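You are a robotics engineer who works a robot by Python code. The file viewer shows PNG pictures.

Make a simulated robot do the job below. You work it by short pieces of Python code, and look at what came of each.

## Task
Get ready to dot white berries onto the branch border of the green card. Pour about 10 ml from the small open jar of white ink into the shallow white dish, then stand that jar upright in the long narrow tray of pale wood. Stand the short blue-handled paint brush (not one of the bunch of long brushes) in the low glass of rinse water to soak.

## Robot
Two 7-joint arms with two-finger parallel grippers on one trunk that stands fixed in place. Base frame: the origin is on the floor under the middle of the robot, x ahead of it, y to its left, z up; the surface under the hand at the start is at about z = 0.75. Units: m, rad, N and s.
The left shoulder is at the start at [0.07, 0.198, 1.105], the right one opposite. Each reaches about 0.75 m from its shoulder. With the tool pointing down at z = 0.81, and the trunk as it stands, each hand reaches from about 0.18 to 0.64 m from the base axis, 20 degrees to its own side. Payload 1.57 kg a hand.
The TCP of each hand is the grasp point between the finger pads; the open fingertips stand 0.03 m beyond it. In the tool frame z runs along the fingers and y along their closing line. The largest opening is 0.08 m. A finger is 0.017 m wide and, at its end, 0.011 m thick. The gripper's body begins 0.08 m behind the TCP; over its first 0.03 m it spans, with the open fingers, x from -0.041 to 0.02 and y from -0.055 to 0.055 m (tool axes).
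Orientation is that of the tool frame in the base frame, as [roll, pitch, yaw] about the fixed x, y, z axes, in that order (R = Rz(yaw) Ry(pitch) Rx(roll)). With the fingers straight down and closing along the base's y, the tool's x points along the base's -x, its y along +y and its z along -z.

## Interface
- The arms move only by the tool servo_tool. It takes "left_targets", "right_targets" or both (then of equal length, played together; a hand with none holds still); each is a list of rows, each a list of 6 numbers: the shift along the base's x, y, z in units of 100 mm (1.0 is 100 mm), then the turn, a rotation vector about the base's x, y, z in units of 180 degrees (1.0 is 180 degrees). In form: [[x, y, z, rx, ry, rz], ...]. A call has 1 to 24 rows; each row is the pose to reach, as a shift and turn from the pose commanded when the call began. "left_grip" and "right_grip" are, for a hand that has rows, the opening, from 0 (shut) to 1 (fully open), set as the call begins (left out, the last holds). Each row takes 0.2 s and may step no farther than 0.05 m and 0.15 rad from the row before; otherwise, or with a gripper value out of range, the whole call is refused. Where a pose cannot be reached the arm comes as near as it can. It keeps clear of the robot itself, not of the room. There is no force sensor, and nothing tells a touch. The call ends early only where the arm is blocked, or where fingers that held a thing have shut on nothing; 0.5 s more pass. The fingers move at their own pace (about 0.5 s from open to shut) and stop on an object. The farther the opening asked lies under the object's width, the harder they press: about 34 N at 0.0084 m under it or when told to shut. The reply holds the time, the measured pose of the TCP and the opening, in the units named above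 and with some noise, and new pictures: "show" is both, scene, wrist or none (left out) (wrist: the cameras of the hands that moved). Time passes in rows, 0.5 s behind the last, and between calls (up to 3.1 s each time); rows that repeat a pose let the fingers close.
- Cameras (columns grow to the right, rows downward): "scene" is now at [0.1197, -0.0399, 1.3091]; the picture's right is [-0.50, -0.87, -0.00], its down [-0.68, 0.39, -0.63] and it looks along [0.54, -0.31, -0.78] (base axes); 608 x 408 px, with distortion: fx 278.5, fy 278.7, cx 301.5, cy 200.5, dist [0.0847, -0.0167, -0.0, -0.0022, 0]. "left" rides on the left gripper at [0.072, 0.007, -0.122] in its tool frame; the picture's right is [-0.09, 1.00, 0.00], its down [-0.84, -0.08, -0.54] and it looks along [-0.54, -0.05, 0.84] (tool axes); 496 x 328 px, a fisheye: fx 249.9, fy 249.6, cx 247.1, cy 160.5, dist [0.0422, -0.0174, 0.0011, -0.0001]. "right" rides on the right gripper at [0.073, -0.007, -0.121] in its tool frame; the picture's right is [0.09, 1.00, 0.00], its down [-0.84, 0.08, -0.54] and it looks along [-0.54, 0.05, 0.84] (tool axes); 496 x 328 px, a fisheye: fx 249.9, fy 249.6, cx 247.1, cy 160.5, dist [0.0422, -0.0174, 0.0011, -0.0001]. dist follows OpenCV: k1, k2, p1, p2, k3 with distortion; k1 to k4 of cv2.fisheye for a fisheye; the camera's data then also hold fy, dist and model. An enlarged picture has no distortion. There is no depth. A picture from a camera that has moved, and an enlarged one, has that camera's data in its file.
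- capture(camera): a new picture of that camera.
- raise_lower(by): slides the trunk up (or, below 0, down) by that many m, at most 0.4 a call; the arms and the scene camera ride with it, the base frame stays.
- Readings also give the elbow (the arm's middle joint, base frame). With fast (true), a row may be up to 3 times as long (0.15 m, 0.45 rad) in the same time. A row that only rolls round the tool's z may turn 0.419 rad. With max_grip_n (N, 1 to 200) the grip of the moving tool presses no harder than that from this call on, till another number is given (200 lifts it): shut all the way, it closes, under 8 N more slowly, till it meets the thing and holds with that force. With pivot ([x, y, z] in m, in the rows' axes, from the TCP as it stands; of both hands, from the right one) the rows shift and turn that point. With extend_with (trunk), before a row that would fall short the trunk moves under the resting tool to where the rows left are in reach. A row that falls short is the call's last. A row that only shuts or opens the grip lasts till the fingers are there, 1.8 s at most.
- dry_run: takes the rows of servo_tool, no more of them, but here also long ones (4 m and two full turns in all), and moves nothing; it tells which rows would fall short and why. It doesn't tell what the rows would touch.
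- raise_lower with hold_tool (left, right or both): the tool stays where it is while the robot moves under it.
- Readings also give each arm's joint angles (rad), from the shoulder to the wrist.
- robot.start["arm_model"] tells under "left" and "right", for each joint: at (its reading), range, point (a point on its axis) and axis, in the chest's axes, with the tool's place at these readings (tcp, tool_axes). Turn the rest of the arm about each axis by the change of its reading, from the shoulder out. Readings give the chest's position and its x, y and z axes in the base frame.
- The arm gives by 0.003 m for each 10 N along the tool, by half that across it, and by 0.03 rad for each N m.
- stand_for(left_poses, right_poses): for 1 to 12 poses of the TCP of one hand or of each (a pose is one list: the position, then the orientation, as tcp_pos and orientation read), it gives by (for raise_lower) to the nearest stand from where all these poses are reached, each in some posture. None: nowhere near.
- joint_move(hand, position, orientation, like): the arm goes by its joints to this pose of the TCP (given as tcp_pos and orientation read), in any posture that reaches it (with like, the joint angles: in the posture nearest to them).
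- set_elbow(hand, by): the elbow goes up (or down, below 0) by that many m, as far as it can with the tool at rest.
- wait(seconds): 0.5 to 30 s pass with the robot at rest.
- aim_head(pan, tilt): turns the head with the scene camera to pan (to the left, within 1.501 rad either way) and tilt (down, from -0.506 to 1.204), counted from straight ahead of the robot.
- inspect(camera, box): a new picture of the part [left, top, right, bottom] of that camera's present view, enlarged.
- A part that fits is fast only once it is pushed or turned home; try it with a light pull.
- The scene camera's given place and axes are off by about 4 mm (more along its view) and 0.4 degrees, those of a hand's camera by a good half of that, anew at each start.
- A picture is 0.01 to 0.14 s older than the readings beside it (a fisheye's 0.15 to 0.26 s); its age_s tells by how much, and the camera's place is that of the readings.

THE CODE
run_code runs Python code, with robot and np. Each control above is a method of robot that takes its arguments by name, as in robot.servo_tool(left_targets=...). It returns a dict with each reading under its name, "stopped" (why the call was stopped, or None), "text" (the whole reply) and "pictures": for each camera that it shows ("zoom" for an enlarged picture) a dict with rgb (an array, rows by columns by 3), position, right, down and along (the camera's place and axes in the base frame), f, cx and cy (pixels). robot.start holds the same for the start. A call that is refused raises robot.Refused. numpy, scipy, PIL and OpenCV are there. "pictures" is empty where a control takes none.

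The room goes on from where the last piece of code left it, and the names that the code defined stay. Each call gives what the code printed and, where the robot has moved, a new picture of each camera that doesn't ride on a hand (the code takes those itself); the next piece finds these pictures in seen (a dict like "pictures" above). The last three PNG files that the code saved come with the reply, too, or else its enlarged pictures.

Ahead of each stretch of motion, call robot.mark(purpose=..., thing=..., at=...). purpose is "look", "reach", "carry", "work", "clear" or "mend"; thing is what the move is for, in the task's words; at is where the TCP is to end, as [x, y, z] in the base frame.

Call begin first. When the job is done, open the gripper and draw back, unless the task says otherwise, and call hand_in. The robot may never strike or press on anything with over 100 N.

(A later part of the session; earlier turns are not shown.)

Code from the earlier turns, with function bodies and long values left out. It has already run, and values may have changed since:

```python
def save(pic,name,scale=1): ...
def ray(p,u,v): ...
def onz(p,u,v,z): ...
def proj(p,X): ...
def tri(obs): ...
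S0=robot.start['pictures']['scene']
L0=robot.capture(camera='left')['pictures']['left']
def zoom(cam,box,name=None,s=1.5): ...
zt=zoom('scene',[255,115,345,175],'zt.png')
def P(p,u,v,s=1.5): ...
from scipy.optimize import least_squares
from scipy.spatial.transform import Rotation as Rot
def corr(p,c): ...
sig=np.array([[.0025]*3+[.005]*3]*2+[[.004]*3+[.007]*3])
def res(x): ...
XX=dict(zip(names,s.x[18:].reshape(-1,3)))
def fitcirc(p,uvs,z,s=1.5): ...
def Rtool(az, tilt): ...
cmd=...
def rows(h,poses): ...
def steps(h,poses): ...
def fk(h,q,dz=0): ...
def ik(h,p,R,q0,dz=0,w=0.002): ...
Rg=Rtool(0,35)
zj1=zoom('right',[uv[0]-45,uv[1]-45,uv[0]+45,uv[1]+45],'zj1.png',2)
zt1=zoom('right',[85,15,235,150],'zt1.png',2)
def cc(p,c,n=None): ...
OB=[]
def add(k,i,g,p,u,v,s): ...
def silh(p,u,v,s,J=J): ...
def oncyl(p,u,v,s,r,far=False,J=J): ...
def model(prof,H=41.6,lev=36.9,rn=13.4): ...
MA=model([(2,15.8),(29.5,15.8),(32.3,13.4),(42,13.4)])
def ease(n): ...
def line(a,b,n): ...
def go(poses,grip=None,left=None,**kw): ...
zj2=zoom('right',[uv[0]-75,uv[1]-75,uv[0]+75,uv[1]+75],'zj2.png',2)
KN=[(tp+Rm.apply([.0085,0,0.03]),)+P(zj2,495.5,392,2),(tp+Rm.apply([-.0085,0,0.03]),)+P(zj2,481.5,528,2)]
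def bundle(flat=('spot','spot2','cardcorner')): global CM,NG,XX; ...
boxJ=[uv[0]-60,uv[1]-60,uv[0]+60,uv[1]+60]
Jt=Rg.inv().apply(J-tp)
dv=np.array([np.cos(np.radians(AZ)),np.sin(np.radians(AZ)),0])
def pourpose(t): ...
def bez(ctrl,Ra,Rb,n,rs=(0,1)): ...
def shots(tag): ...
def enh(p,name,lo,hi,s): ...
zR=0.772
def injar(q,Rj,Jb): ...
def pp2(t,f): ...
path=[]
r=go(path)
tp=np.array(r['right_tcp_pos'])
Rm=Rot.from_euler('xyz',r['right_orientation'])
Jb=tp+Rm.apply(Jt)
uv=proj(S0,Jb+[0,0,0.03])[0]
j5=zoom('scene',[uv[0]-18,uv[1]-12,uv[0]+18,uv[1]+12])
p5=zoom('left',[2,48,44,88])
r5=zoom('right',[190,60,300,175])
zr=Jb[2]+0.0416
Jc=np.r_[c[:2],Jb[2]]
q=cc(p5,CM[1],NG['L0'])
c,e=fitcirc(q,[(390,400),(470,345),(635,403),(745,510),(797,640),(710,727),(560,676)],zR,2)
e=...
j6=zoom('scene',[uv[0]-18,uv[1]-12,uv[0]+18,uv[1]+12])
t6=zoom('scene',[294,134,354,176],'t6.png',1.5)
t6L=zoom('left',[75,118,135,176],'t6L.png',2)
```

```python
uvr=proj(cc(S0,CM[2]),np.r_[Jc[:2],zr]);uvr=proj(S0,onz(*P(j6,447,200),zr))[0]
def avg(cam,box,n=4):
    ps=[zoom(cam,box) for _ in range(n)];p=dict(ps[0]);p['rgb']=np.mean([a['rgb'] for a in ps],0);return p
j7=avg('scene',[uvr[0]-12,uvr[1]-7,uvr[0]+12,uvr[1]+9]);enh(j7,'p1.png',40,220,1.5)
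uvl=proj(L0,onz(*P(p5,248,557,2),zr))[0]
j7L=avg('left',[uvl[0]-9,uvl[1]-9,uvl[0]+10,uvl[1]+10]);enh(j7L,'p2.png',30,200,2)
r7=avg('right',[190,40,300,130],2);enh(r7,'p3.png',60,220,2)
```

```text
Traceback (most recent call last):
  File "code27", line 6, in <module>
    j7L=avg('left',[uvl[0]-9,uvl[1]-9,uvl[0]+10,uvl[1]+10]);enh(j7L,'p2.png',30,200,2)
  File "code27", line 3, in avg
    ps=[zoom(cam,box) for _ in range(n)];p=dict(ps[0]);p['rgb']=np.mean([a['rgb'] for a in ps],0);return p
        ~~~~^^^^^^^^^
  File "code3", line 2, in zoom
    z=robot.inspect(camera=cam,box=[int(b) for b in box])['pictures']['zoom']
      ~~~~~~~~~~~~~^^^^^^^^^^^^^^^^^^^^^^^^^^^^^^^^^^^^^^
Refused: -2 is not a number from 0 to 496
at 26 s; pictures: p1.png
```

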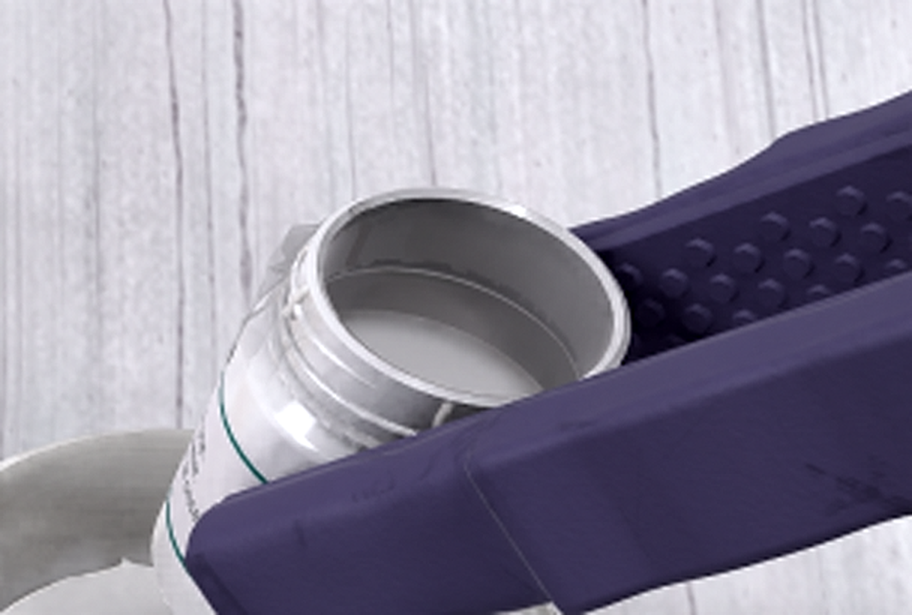

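```python
from scipy.ndimage import map_coordinates
j7L=avg('left',[0,uvl[1]-9,18,uvl[1]+10]);enh(j7L,'p2.png',30,200,2)
r7=avg('right',[190,40,300,130],2);enh(r7,'p3.png',60,220,2)
q=cc(j7,CM[2],NG['S0'])
c,e=fitcirc(q,[(320,262),(352,213),(418,197),(523,223),(593,274),(615,326),(373,358),(493,398)],zr);print(c,e)
def prof(q,c,rad,span=25):
    az=np.arctan2(c[1]-q['position'][1],c[0]-q['position'][0])+np.radians(np.linspace(-span,span,21));hs=np.arange(18,44,0.4);o=[]
    g=q['rgb'].mean(2)
    for h in hs:
        U=proj(q,np.c_[c[0]+rad*np.cos(az),c[1]+rad*np.sin(az),np.full(21,Jb[2]+h/1000)]);o.append(map_coordinates(g,U[:,::-1].T,order=1).mean())
    return hs,np.array(o)
hs,o=prof(q,c,c[2]);print([(round(float(h),1),int(a)) for h,a in zip(hs,o)])
d=np.r_[c[:2],zr]-q['position'];print('tan el',-d[2]/np.linalg.norm(d[:2]))
```

```text
[ 0.3663 -0.538   0.0136] 0.0003584442802764005
[(18.0, 169), (18.4, 165), (18.8, 169), (19.2, 172), (19.6, 168), (20.0, 166), (20.4, 164), (20.8, 165), (21.2, 164), (21.6, 164), (22.0, 163), (22.4, 162), (22.8, 160), (23.2, 157), (23.6, 152), (24.0, 145), (24.4, 139), (24.8, 132), (25.2, 127), (25.6, 123), (26.0, 115), (26.4, 106), (26.8, 105), (27.2, 105), (27.6, 104), (28.0, 103), (28.4, 102), (28.8, 100), (29.2, 99), (29.6, 97), (30.0, 96), (30.4, 95), (30.8, 93), (31.2, 91), (31.6, 103), (32.0, 108), (32.4, 88), (32.8, 87), (33.2, 91), (33.6, 96), (34.0, 98), (34.4, 98), (34.8, 99), (35.2, 99), (35.6, 99), (36.0, 100), (36.4, 100), (36.8, 100), (37.2, 101), (37.6, 101), (38.0, 100), (38.4, 100), (38.8, 100), (39.2, 99), (39.6, 98), (40.0, 98), (40.4, 100), (40.8, 100), (41.2, 98), (41.6, 120), (42.0, 188), (42.4, 194), (42.8, 190), (43.2, 192), (43.6, 198)]
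tan el 0.8537533097506252
at 26 s; pictures: p2.png, p3.png
```

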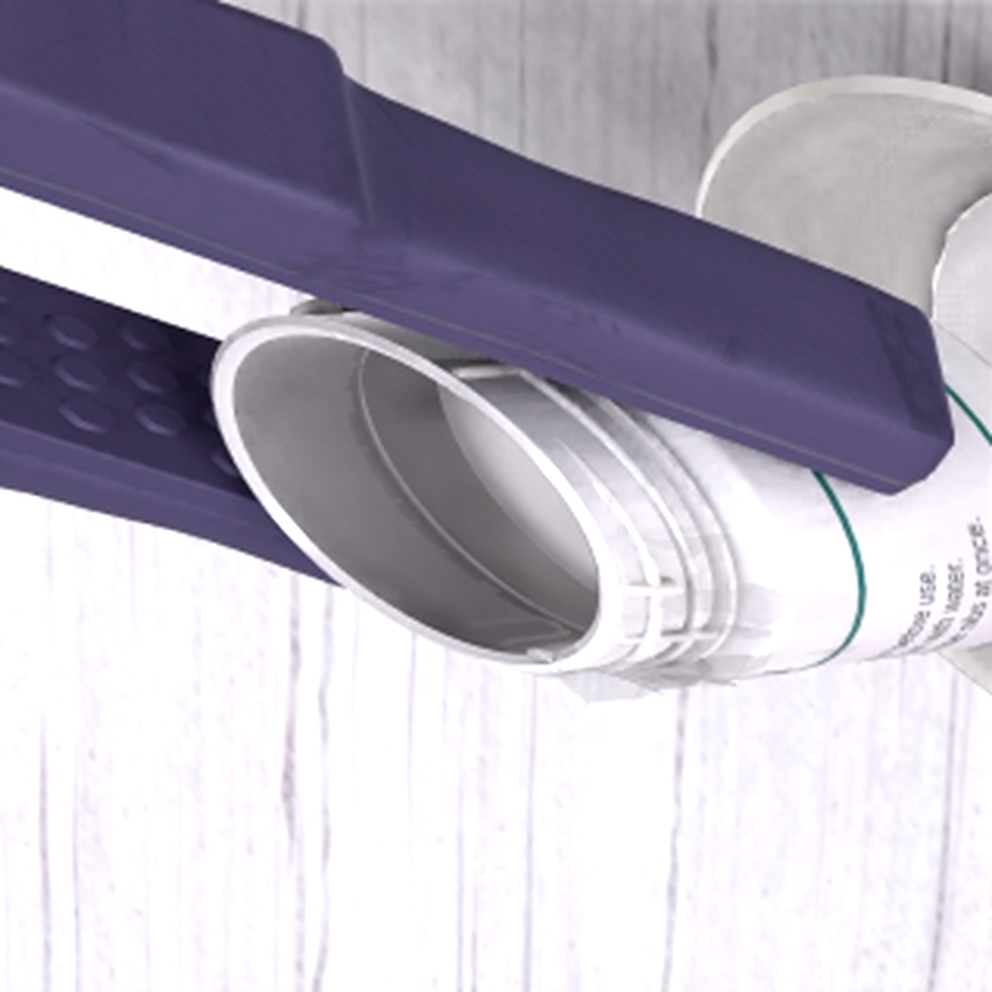

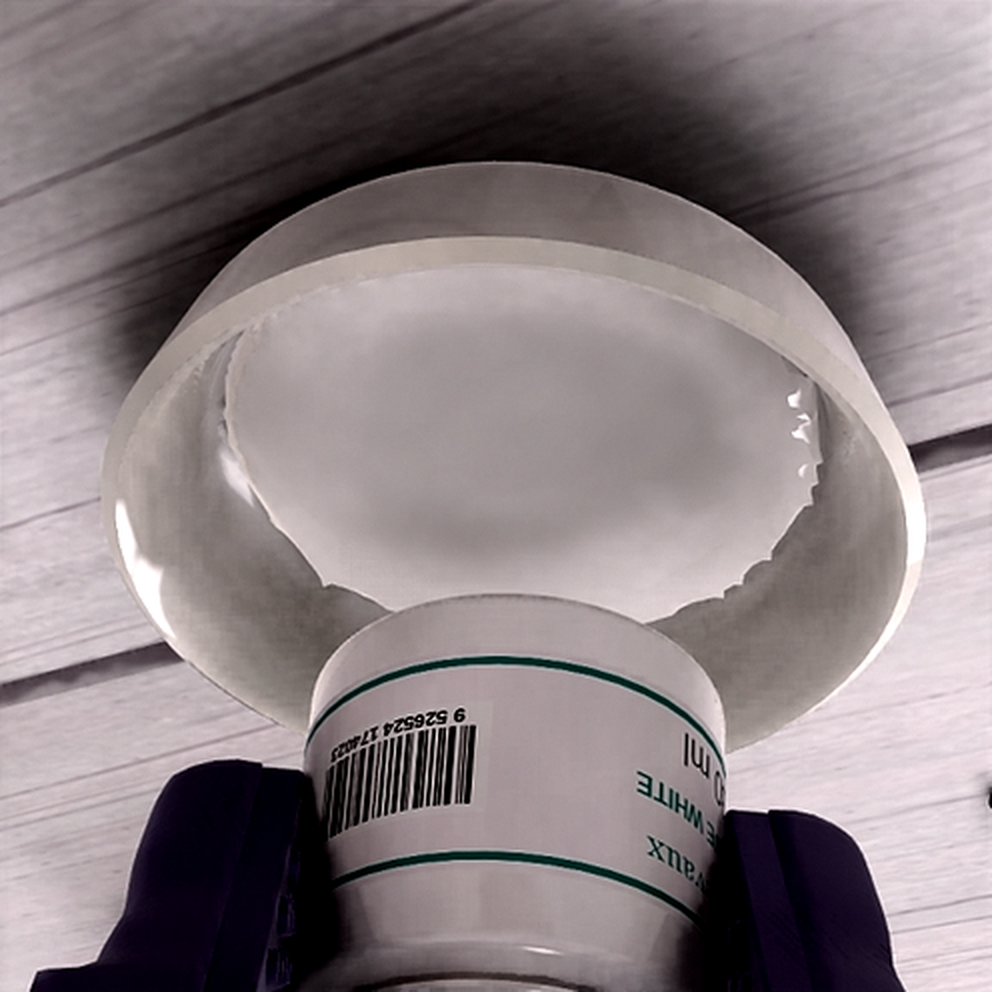

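```python
def pp3(t):
    s=1-t/57.5;p,R=pp2(t,0.007+0.006*s);return (p+[0,0,0.010*s],R)
path=[pp3(t) for t in (2,7,14,21.5,29,36,42,47,51,54,56,57,57.5)]
dr=robot.dry_run(right_targets=rows('right',path))['text'];print(dr)
assert 'every row' in dr
robot.mark(purpose='work',thing='pour white ink into the shallow white dish, up to about 10 ml',at=[float(a) for a in path[-1][0]])
r=go(path);sh57=shots('57')
```

```text
every row is in reach
t 28.4 stopped None tcp [0.3572, -0.5456, 0.8262] err [ 0.0002 -0.0012 -0.001 ] [-0.0016 -0.0032 -0.0012] grip 0.0325 [0.637, 1.199, -0.621, 1.295, 1.148, -1.906, -0.326]
at 29 s; pictures: scene, s57.png, l57.png, r57.png
```

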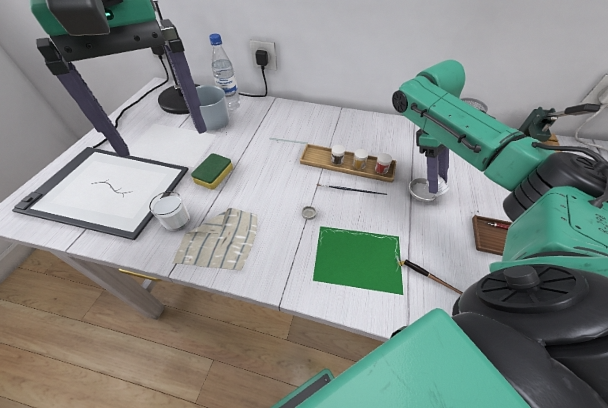

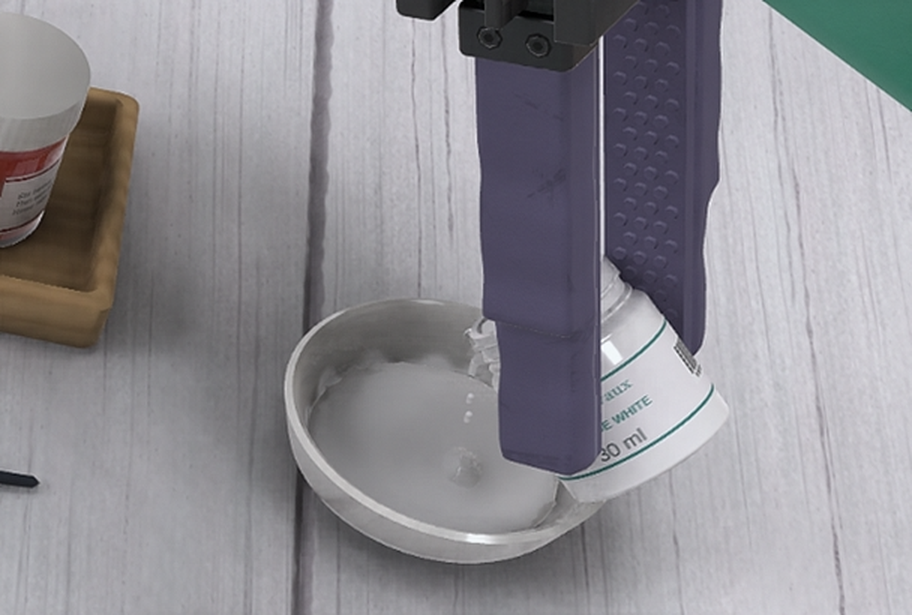

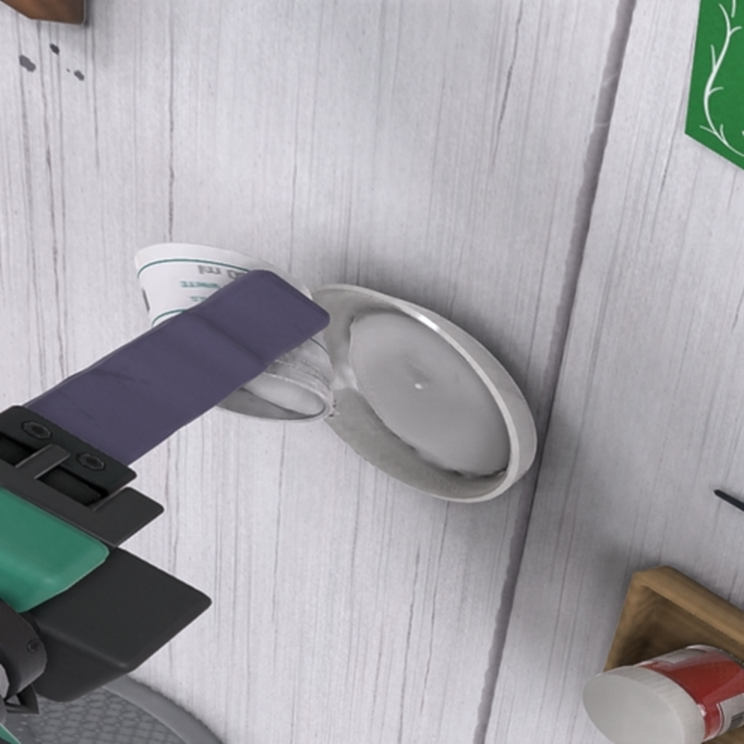

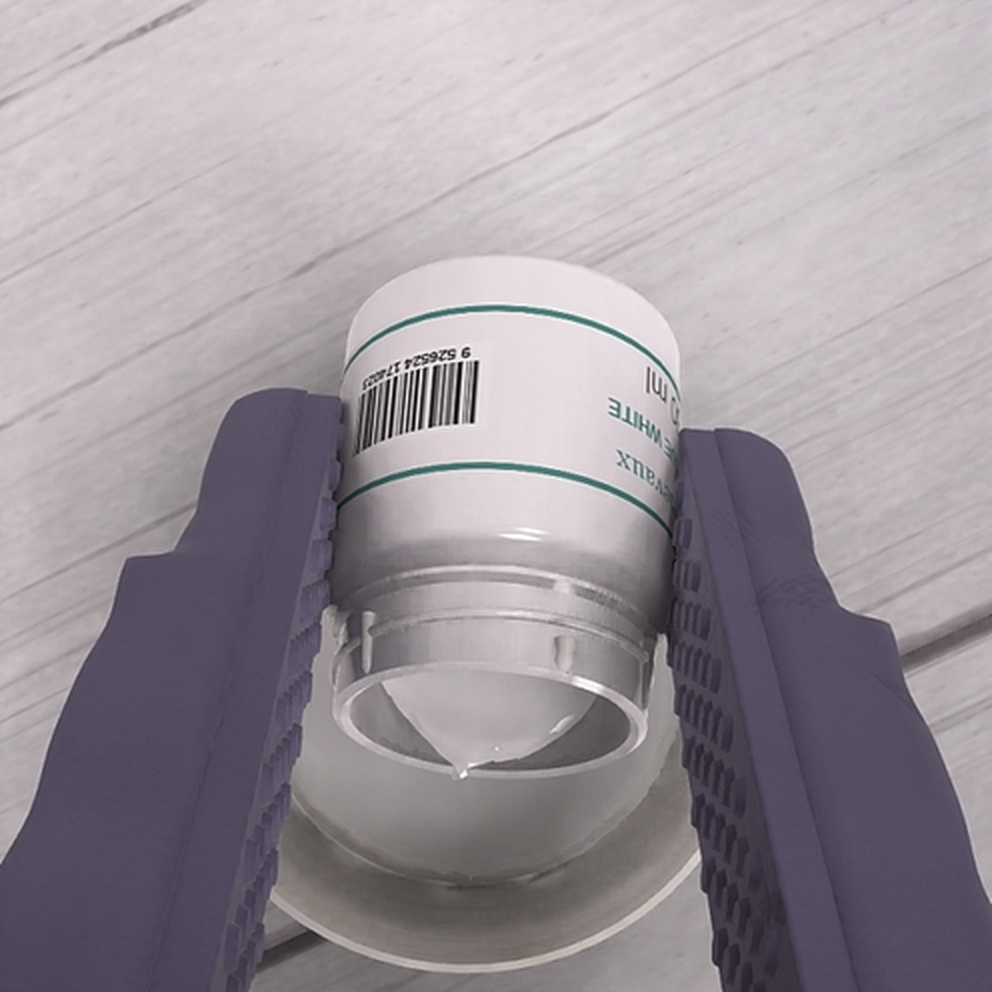

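```python
path=[pp3(57.5*(1-s)) for s in ease(12)]
robot.mark(purpose='work',thing='right the jar of white ink over the dish after the pour',at=[float(a) for a in path[-1][0]])
r=go(path)
qs=cc(t6,CM[2],NG['S0']);ql_=cc(t6L,CM[1],NG['L0'])
print('fl top',tri([P(qs,112,368),P(ql_,876,588,2)]));print('bl top',tri([P(qs,212,148),P(ql_,712,820,2)]));print('fl bot',tri([P(qs,102,435),P(ql_,921,543,2)]))
bc=tri([P(qs,665,221),P(ql_,133,486,2)]);print('cap',bc)
for z in (0.754,0.756,0.758):
    print(z,fitcirc(qs,[(558,405),(590,440),(645,453),(705,441),(736,408)],z),fitcirc(ql_,[(215,285),(260,279),(335,305),(385,355),(397,410)],z,2))
```

```text
t 31.9 stopped None tcp [0.3534, -0.5448, 0.8294] err [-0.0005  0.0005 -0.0002] [-0.0012  0.0026 -0.0045] grip 0.0325 [0.649, 1.976, -1.216, 1.712, 2.438, -0.564, -0.96]
fl top (array([ 0.6251, -0.3309,  0.7656]), [np.float64(0.0004895291266363946), np.float64(0.0004895291266364306)])
bl top (array([ 0.6735, -0.3821,  0.7634]), [np.float64(0.00018303924468211194), np.float64(0.00018303924468231366)])
fl bot (array([ 0.6244, -0.3284,  0.7503]), [np.float64(1.1674274488333701e-05), np.float64(1.1674274488432489e-05)])
cap (array([ 0.5767, -0.4219,  0.7996]), [np.float64(0.0002294810818939312), np.float64(0.0002294810818938793)])
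0.754 (array([ 0.5791, -0.4242,  0.0179]), np.float64(0.00036892816280033325)) (array([ 0.5783, -0.4245,  0.0177]), np.float64(0.00013410563391158536))
0.756 (array([ 0.5774, -0.4228,  0.0178]), np.float64(0.00036758937743718717)) (array([ 0.5774, -0.4228,  0.0177]), np.float64(0.00013353450664719754))
0.758 (array([ 0.5757, -0.4214,  0.0178]), np.float64(0.00036625059215796354)) (array([ 0.5766, -0.4212,  0.0176]), np.float64(0.0001329633794136427))
at 32 s; pictures: scene
```

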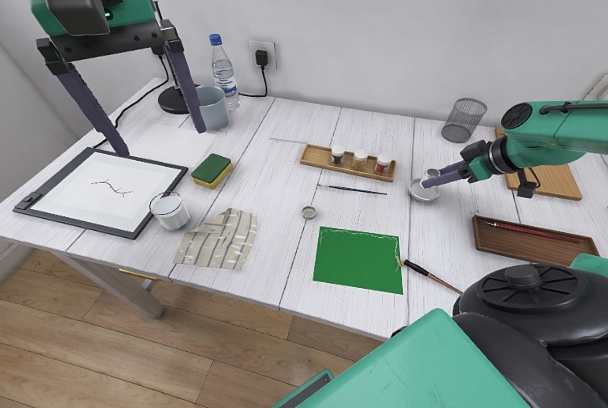

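```python
j8=avg('scene',[uvr[0]-12,uvr[1]-7,uvr[0]+12,uvr[1]+9]);enh(j8,'p1.png',40,220,1.5)
r8=avg('right',[190,40,300,130],2);enh(r8,'p3.png',60,220,2)
hs,o=prof(cc(j8,CM[2],NG['S0']),c,c[2]);print([(round(float(h),1),int(a)) for h,a in zip(hs,o)])
```

```text
[(18.0, 167), (18.4, 163), (18.8, 167), (19.2, 167), (19.6, 163), (20.0, 160), (20.4, 159), (20.8, 158), (21.2, 154), (21.6, 149), (22.0, 143), (22.4, 139), (22.8, 138), (23.2, 139), (23.6, 124), (24.0, 108), (24.4, 107), (24.8, 106), (25.2, 104), (25.6, 103), (26.0, 102), (26.4, 101), (26.8, 100), (27.2, 100), (27.6, 99), (28.0, 98), (28.4, 96), (28.8, 95), (29.2, 94), (29.6, 93), (30.0, 91), (30.4, 90), (30.8, 87), (31.2, 96), (31.6, 108), (32.0, 86), (32.4, 82), (32.8, 87), (33.2, 91), (33.6, 94), (34.0, 94), (34.4, 95), (34.8, 96), (35.2, 96), (35.6, 96), (36.0, 96), (36.4, 97), (36.8, 97), (37.2, 98), (37.6, 98), (38.0, 98), (38.4, 98), (38.8, 97), (39.2, 96), (39.6, 97), (40.0, 98), (40.4, 99), (40.8, 100), (41.2, 106), (41.6, 176), (42.0, 199), (42.4, 193), (42.8, 189), (43.2, 199), (43.6, 200)]
at 32 s; pictures: p1.png, p3.png
```

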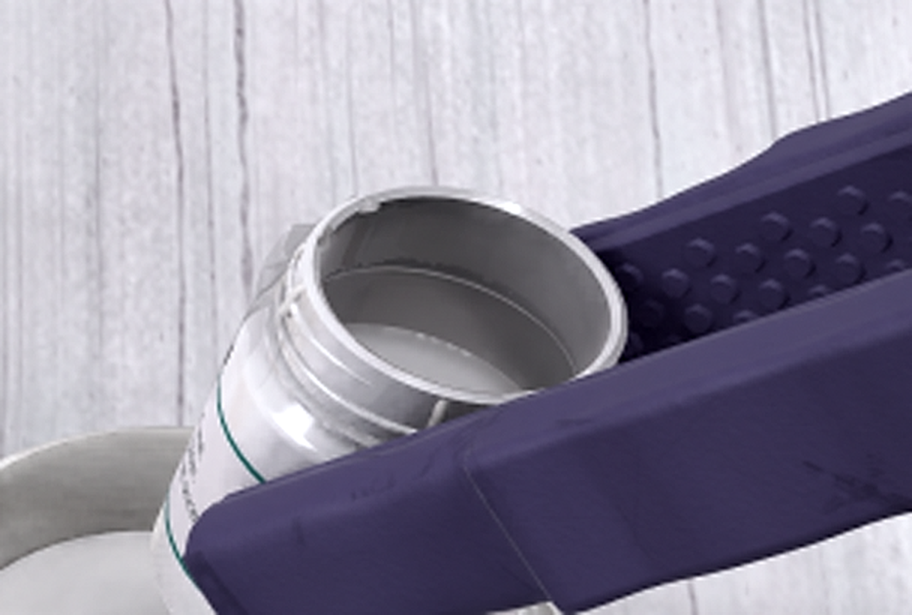

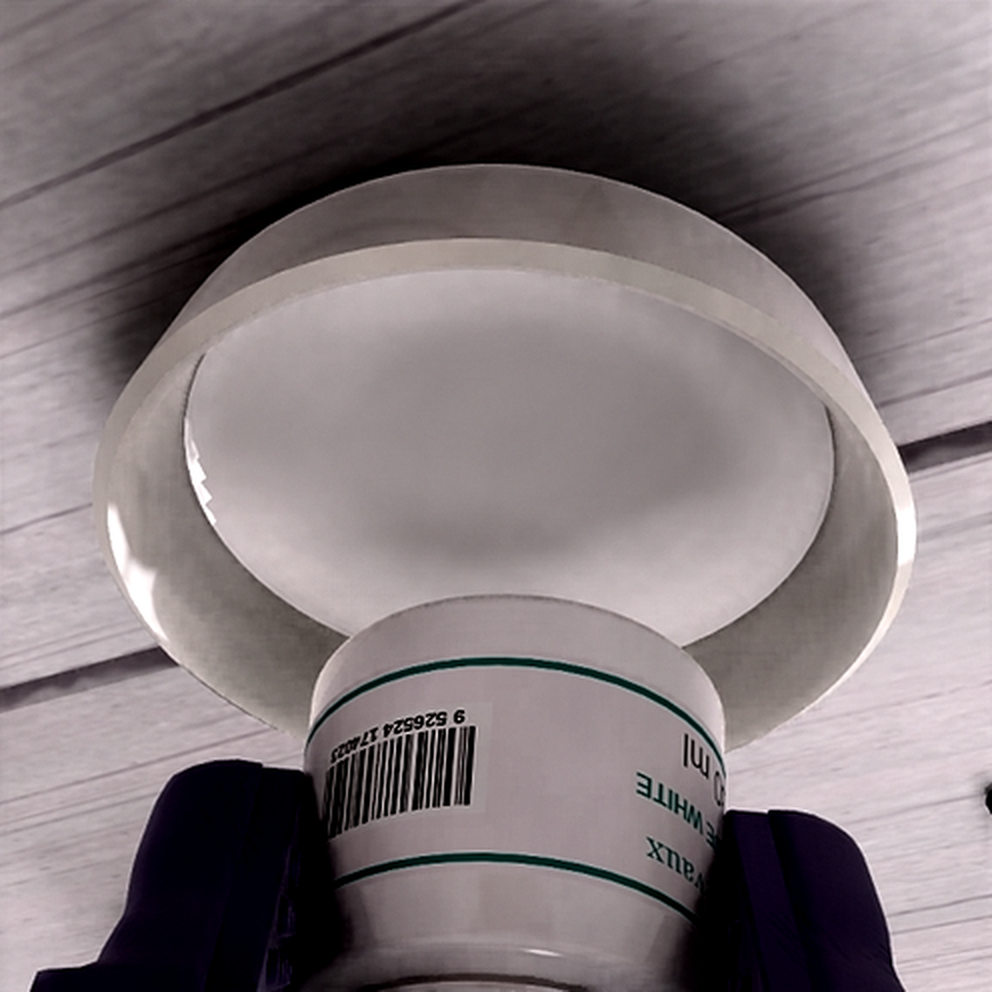

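```python
ax=np.array([0.727,0.687,0]);TB=np.array([0.6493,-0.3565,0.7556])-0.036*ax
RT=Rtool(-40,35);T=TB-RT.apply(Jt);print(TB,T)
E=cmd['right'][0]
path=bez([E,E+[0.0,0.04,0.05],np.array([0.50,-0.37,0.87]),T+[-0.01,0.01,0.075],T+[0,0,0.022]],cmd['right'][1],RT,16,(0.05,0.9))
print(steps('right',path).max(1));print(np.array([p+R.apply(Jt) for p,R in path]))
dr=robot.dry_run(right_targets=rows('right',path+[(T-[0,0,0.002],RT)]))['text'];print(dr)
assert 'every row' in dr
robot.mark(purpose='carry',thing='jar of white ink, into the long narrow tray of pale wood',at=[float(a) for a in T])
r=go(path)
R9=robot.capture(camera='right')['pictures']['right'];save(R9,'R9.png',2)
z9=zoom('right',[130,30,330,190],'z9.png',2)
z9L=zoom('left',[75,118,135,176],'z9L.png',2)
```

```text
[ 0.6231 -0.3812  0.7556] [ 0.6138 -0.3734  0.7934]
[0.0344 0.1102]
[[ 0.3659 -0.5399  0.7944]
 [ 0.3679 -0.5327  0.801 ]
 [ 0.3745 -0.5206  0.8091]
 [ 0.3869 -0.5048  0.8163]
 [ 0.4046 -0.4865  0.822 ]
 [ 0.4266 -0.4669  0.826 ]
 [ 0.452  -0.4473  0.8282]
 [ 0.4798 -0.4286  0.8288]
 [ 0.5087 -0.4118  0.8277]
 [ 0.5375 -0.3979  0.8247]
 [ 0.5647 -0.3874  0.8197]
 [ 0.5886 -0.381   0.8121]
 [ 0.6073 -0.3787  0.8017]
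 [ 0.6184 -0.3792  0.7899]
 [ 0.6224 -0.3806  0.7808]
 [ 0.6231 -0.3812  0.7776]]
every row is in reach
t 36.3 stopped None tcp [0.6135, -0.3737, 0.8144] err [-0.0003 -0.0003 -0.001 ] [ 0.0015 -0.0028 -0.0024] grip 0.0325 [0.845, 0.749, -0.956, 1.342, 0.485, -1.283, 1.243]
at 36 s; pictures: scene, R9.png, z9.png, z9L.png
```

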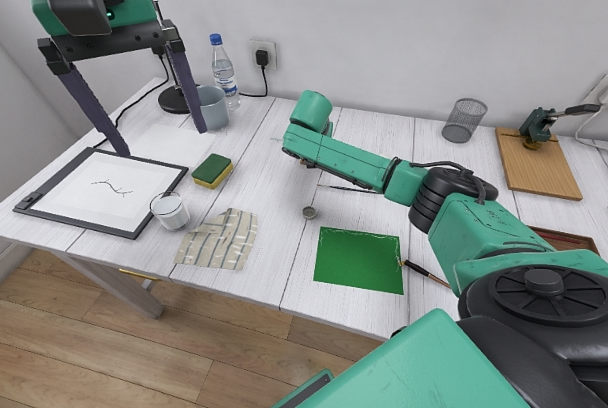

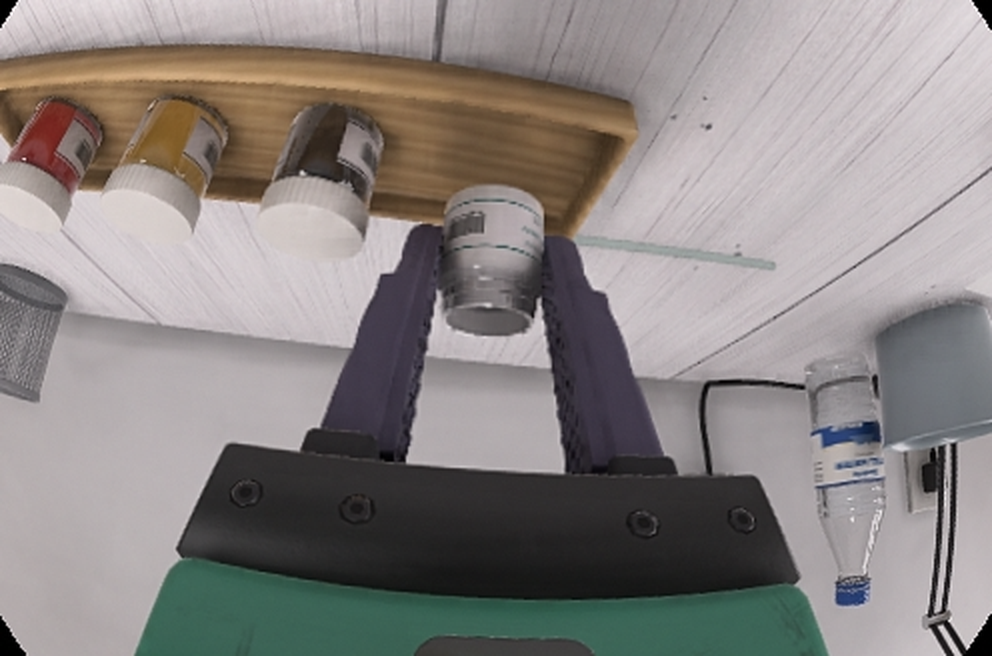

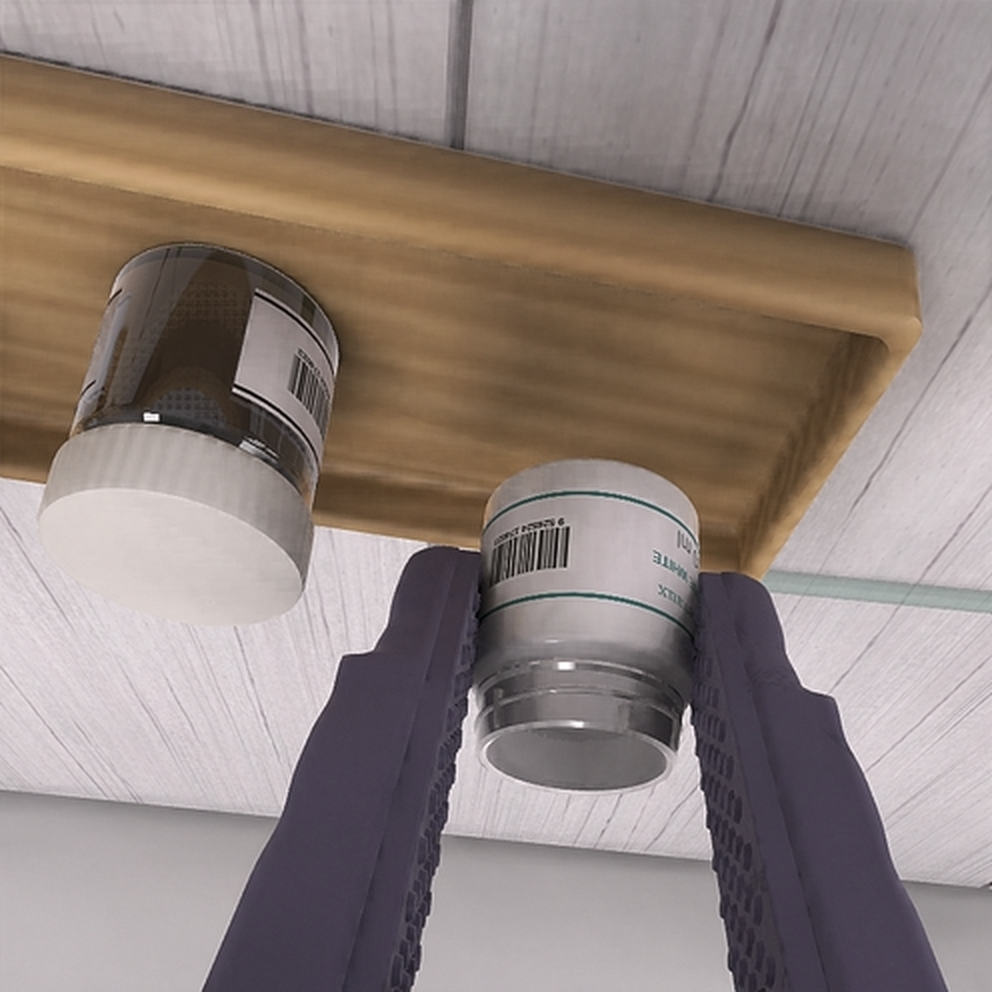

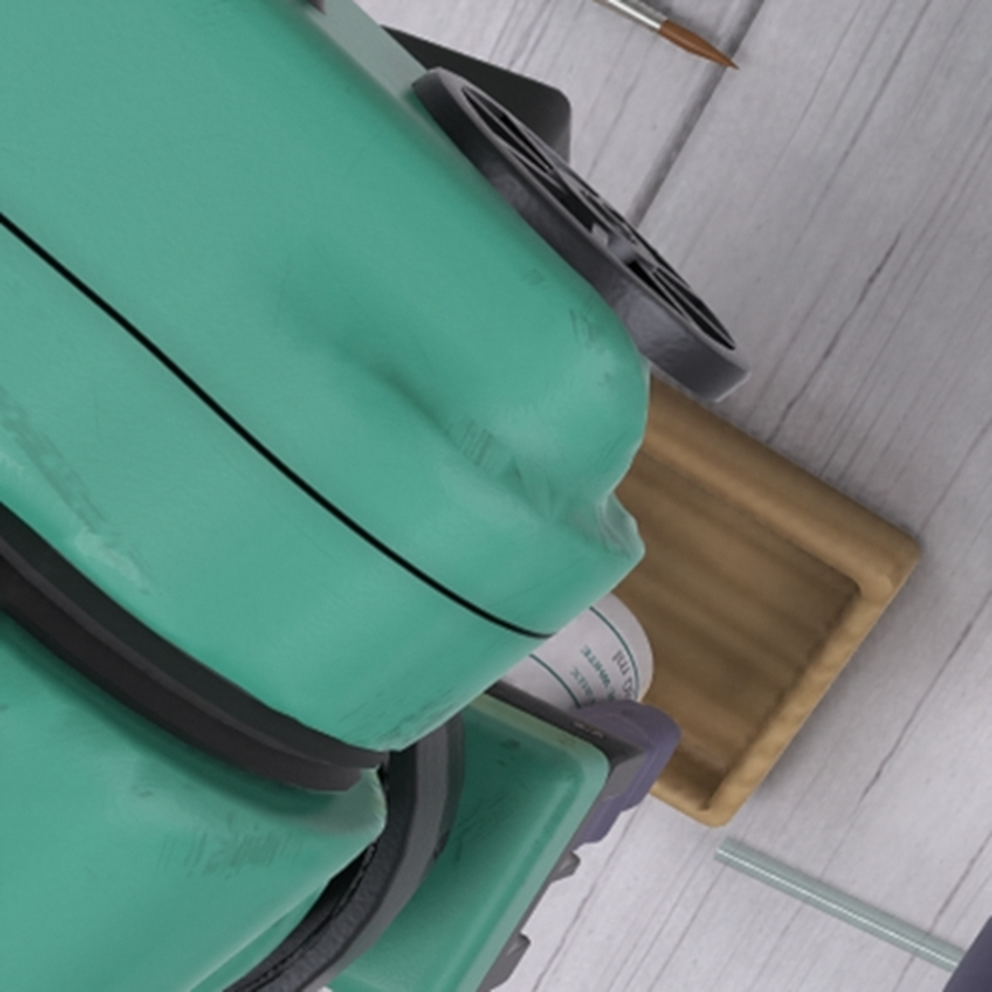

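```python
q=cc(z9,CM[0])
print('corner',onz(*P(q,912,248,2),0.7507))
for z in (0.797,0.799,0.801): print(z,fitcirc(q,[(39,520),(70,492),(130,487),(230,513),(302,585),(230,626),(130,607),(60,563)],z,2))
for z in (0.754,0.756,0.758): print(z,fitcirc(q,[(118,273),(150,249),(200,243),(270,265),(325,310),(340,345)],z,2))
k,_=fitcirc(q,[(39,520),(70,492),(130,487),(230,513),(302,585),(230,626),(130,607),(60,563)],0.799,2)
if np.linalg.norm(k[:2]-[0.577,-0.4222])<0.004:
    r=go(line(cmd['right'],(T-[0,0,0.0003],RT),6))
    z10=zoom('right',[130,30,330,190],'z10.png',2);z10b=zoom('right',boxJ,'z10b.png',2)
```

```text
corner [ 0.6232 -0.3266  0.7507]
0.797 (array([ 0.5781, -0.4182,  0.0174]), np.float64(0.0004187247323808596))
0.799 (array([ 0.5764, -0.415 ,  0.017 ]), np.float64(0.0004081005281303049))
0.801 (array([ 0.5746, -0.4118,  0.0165]), np.float64(0.00039747632385464526))
0.754 (array([ 0.5789, -0.4195,  0.0171]), np.float64(7.509785071675018e-05))
0.756 (array([ 0.5778, -0.4174,  0.0168]), np.float64(7.386496679444299e-05))
0.758 (array([ 0.5766, -0.4154,  0.0165]), np.float64(7.263208286740347e-05))
at 36 s; pictures: none, as the robot has not moved
```

```python
z11=zoom('right',[300,30,400,145],'z11.png',2)
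z12=zoom('right',[40,35,200,140],'z12.png',2)
print('cap far',fitcirc(qs,[(567,222),(665,158),(763,222),(665,283)],0.7992),fitcirc(ql_,[(15,460),(100,390),(253,515),(170,582)],0.7992,2))
a=cc(zt1,CM[0],NG['R1']);print('cap R1',fitcirc(a,[(191,710),(240,682),(402,762),(350,790),(250,764),(340,705)],0.7985,2))
for z in (0.754,0.756,0.758): print(z,fitcirc(a,[(268,510),(310,497),(370,508),(425,540),(450,575)],z,2))
```

```text
cap far (array([ 0.5772, -0.4221,  0.0178]), np.float64(0.00034165126804848803)) (array([ 0.5774, -0.4225,  0.0181]), np.float64(6.106895096909606e-05))
cap R1 (array([ 0.578 , -0.4224,  0.0182]), np.float64(0.0005377274545586008))
0.754 (array([ 0.5785, -0.4226,  0.0175]), np.float64(0.00032751940077070316))
0.756 (array([ 0.576 , -0.4211,  0.0173]), np.float64(0.0003237421470055797))
0.758 (array([ 0.5736, -0.4195,  0.0171]), np.float64(0.0003199648933569464))
at 36 s; pictures: z11.png, z12.png
```

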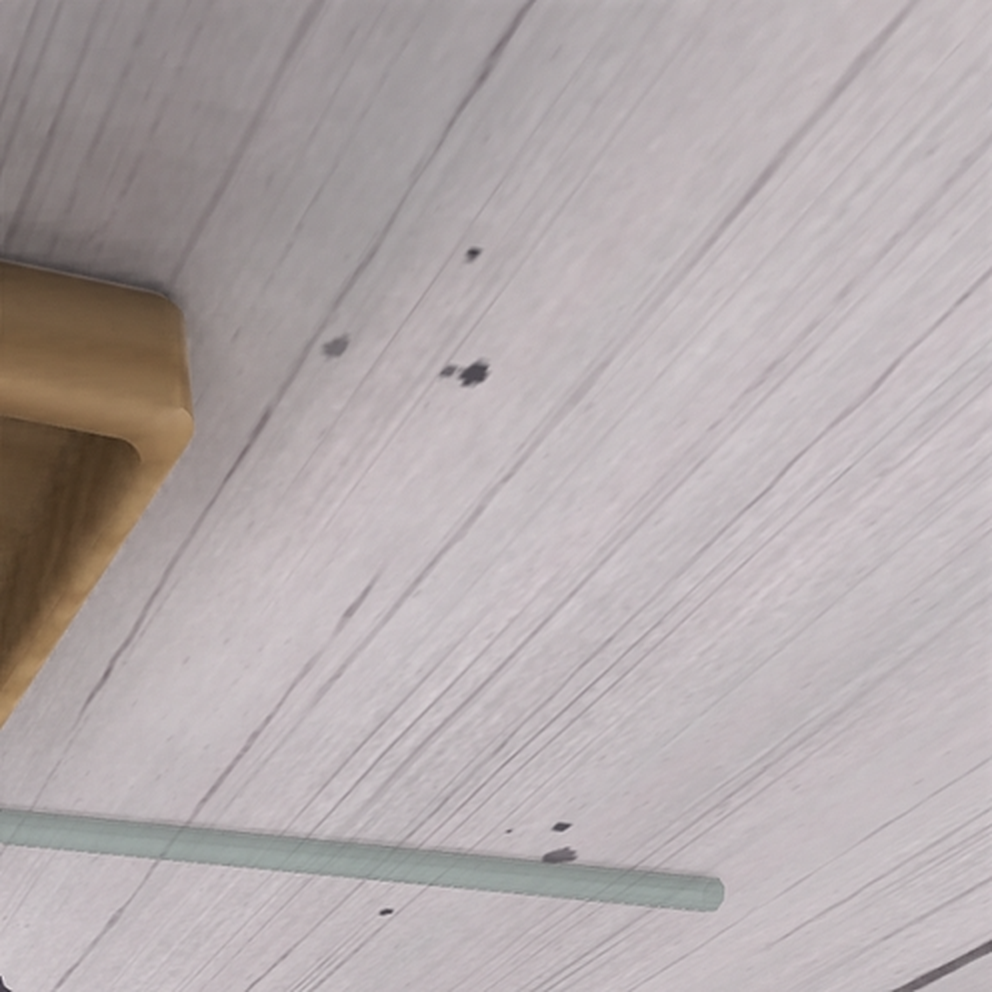

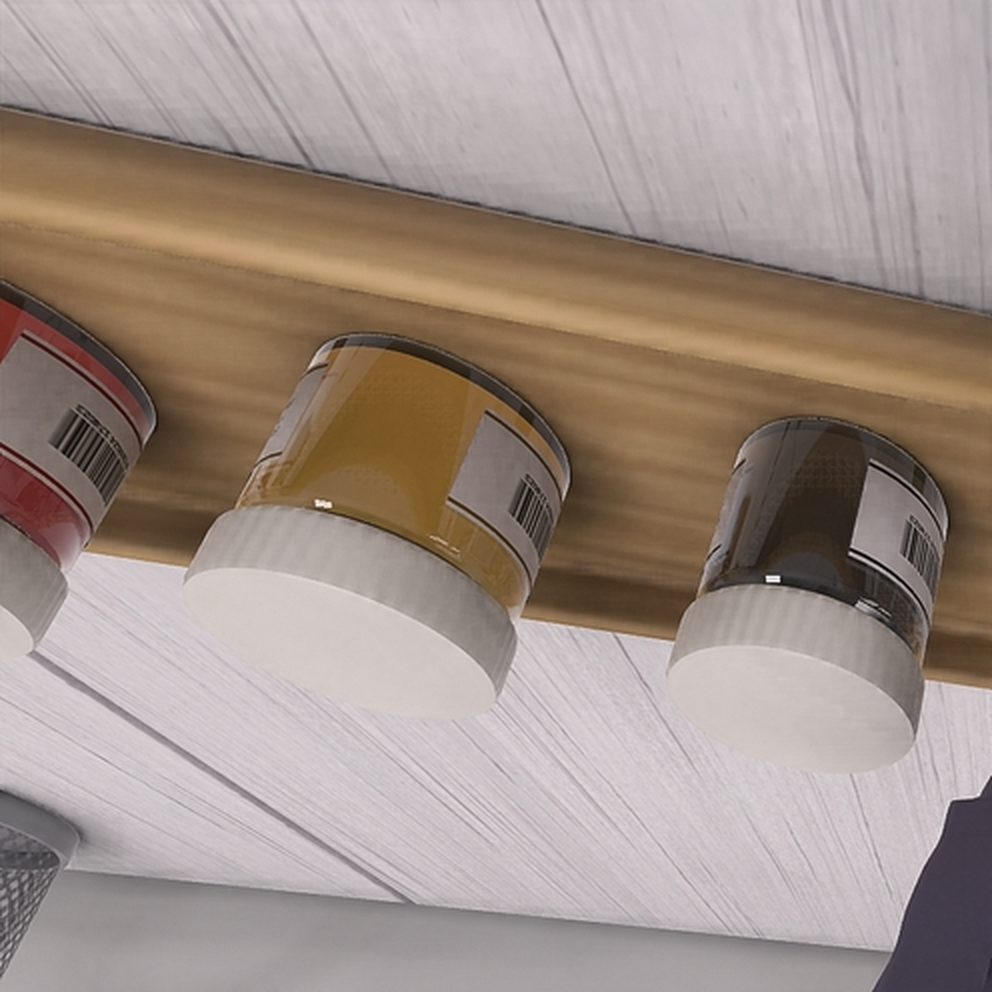

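```python
def addc(k,i,g,p,uvs,s,z):
    global OB
    OB=[o for o in OB if not(o[0]==k and o[2]==g)]
    c_,_=fitcirc(p,uvs,z,s);u,v=proj(p,np.r_[c_[:2],z])[0];OB.append((k,i,g,p,u,v))
addc('blackcap',0,'R1',zt1,[(191,710),(240,682),(402,762),(350,790),(250,764),(340,705)],2,.799)
addc('blackcap',0,'R9',z9,[(39,520),(70,492),(130,487),(230,513),(302,585),(230,626),(130,607),(60,563)],2,.799)
addc('blackcap',2,'S0',t6,[(567,222),(665,158),(763,222),(665,283)],1.5,.799)
addc('blackcap',1,'L0',t6L,[(15,460),(100,390),(253,515),(170,582)],2,.799)
addc('yellowcap',0,'R9',z12,[(183,588),(240,567),(380,597),(497,692),(440,719),(300,685)],2,.799)
addc('jarrim',0,'R1',zj1,[(308,688),(468,598),(628,696),(462,786)],2,.792)
addc('jarrim',0,'R2',zj2,[(305,657),(440,608),(598,674),(460,722)],2,.792)
addc('bbase',0,'R1',zt1,[(268,510),(310,497),(370,508),(425,540),(450,575)],2,.756)
addc('bbase',0,'R9',z9,[(118,273),(150,249),(200,243),(270,265),(325,310),(340,345)],2,.756)
addc('bbase',2,'S0',t6,[(558,405),(590,440),(645,453),(705,441),(736,408)],1.5,.756)
addc('bbase',1,'L0',t6L,[(215,285),(260,279),(335,305),(385,355),(397,410)],2,.756)
add('spot',0,'R9',z11,474,373,2);add('spot2',0,'R9',z11,335,347,2)
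for k,a_,b_,c_,d_ in (('spot3',(233,278),(265,785),(904,918),(561,827)),('spot4',(291,227),(151,792),(828,929),(386,912))):
    add(k,2,'S0',zt,*a_,1.5);add(k,0,'R2',zj2,*b_,2);add(k,0,'R1',zt1,*c_,2);add(k,0,'R9',z11,*d_,2)
def bundle(flat=('spot','spot2','spot3','spot4','cardcorner')):
    global CM,NG,XX
    names=list(dict.fromkeys(o[0] for o in OB));gs=list(dict.fromkeys(o[2] for o in OB))
    X0=np.array([tri([o[3:] for o in OB if o[0]==k])[0] for k in names]);ng=len(gs)
    def res(x):
        C=x[:18].reshape(3,6);N=x[18:18+6*ng].reshape(-1,6);X=x[18+6*ng:].reshape(-1,3)
        r=list((C/sig).ravel())+list((N/np.array([.0018]*3+[.004]*3)).ravel())
        for k,i,g,p,u,v in OB:
            o,d=ray(cc(p,C[i],N[gs.index(g)]),u,v);r+=list(np.cross(X[names.index(k)]-o,d)/0.0004)
        for Xk,p,u,v in KN:
            o,d=ray(cc(p,C[0]),u,v);r+=list(np.cross(Xk-o,d)/0.0005)
        zz=np.array([X[names.index(k),2] for k in flat]);r+=list((zz-zz.mean())/0.0004)
        return np.array(r)
    s=least_squares(res,np.r_[np.zeros(18+6*ng),X0.ravel()],loss='soft_l1',f_scale=2)
    CM=s.x[:18].reshape(3,6);NG=dict(zip(gs,s.x[18:18+6*ng].reshape(-1,6)));XX=dict(zip(names,s.x[18+6*ng:].reshape(-1,3)))
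    print(CM,s.cost);print(NG)
    for k in names: print(k,XX[k])
bundle()
for g,p_,tcp_,R_ in (('R2',zj2,np.array([0.5487,-0.2794,0.7891]),Rg),('R9',z9,np.array(r['right_tcp_pos']),RT)):
    b=tcp_+R_.apply(Jt);n=NG[g];print(g,b,p_['position']+n[:3]+Rot.from_rotvec(n[3:]).apply(b-p_['position']))
```

```text
[[ 0.001   0.0021 -0.0028 -0.0023 -0.0004 -0.0023]
 [-0.0012 -0.0005  0.0024 -0.0003  0.0017  0.    ]
 [ 0.003   0.0028  0.002   0.0009 -0.0009  0.0052]] 28.363289673491046
{'R0': array([-0.0006, -0.    ,  0.0022,  0.0011,  0.0005,  0.0005]), 'L0': array([ 0.0003, -0.0006, -0.0011,  0.0009, -0.0002,  0.0006]), 'S0': array([-0.0004, -0.0004, -0.0007,  0.0009, -0.0009, -0.001 ]), 'R1': array([ 0.0009, -0.    , -0.0016, -0.0012, -0.0008,  0.0014]), 'R2': array([ 0.0005,  0.0008, -0.0009, -0.0006,  0.0003, -0.0003]), 'R9': array([-0.0007,  0.0003,  0.0027, -0.0008, -0.0008, -0.0017])}
cardcorner [ 0.4171 -0.2626  0.7484]
brushtip [ 0.5326 -0.3227  0.7528]
brushend [ 0.4137 -0.4668  0.7482]
ferrule [ 0.51   -0.3498  0.7528]
jarrim [ 0.5637 -0.281   0.7897]
lidrim [ 0.4625 -0.2593  0.7579]
blackcap [ 0.5797 -0.4226  0.7972]
yellowcap [ 0.5344 -0.4653  0.7966]
spot [ 0.6514 -0.3076  0.7481]
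glassrim [0.6019 0.0245 0.8184]
dishrim [ 0.3704 -0.5432  0.768 ]
spot2 [ 0.6411 -0.3178  0.7481]
bbase [ 0.5804 -0.4236  0.7529]
spot3 [ 0.743  -0.3162  0.7482]
spot4 [ 0.7559 -0.3429  0.7482]
R2 [ 0.5609 -0.2794  0.7513] [ 0.5614 -0.2787  0.7504]
R9 [ 0.6228 -0.3815  0.7766] [ 0.6221 -0.3816  0.7795]
at 36 s; pictures: none, as the robot has not moved
```

```python
T2=np.r_[T[:2]+0.001*ax[:2],0.7900]
r=go(line(cmd['right'],(T2,RT),7))
z10=zoom('right',[130,30,330,190],'z10.png',2);z10b=zoom('right',boxJ,'z10b.png',2)
```

```text
t 37.7 stopped None tcp [0.6143, -0.3726, 0.7949] err [-0.0002  0.0001  0.0049] [-0.0036 -0.0089 -0.0014] grip 0.0325 [0.822, 0.721, -0.972, 1.285, 0.452, -1.225, 1.26]
at 38 s; pictures: scene, z10.png, z10b.png
```

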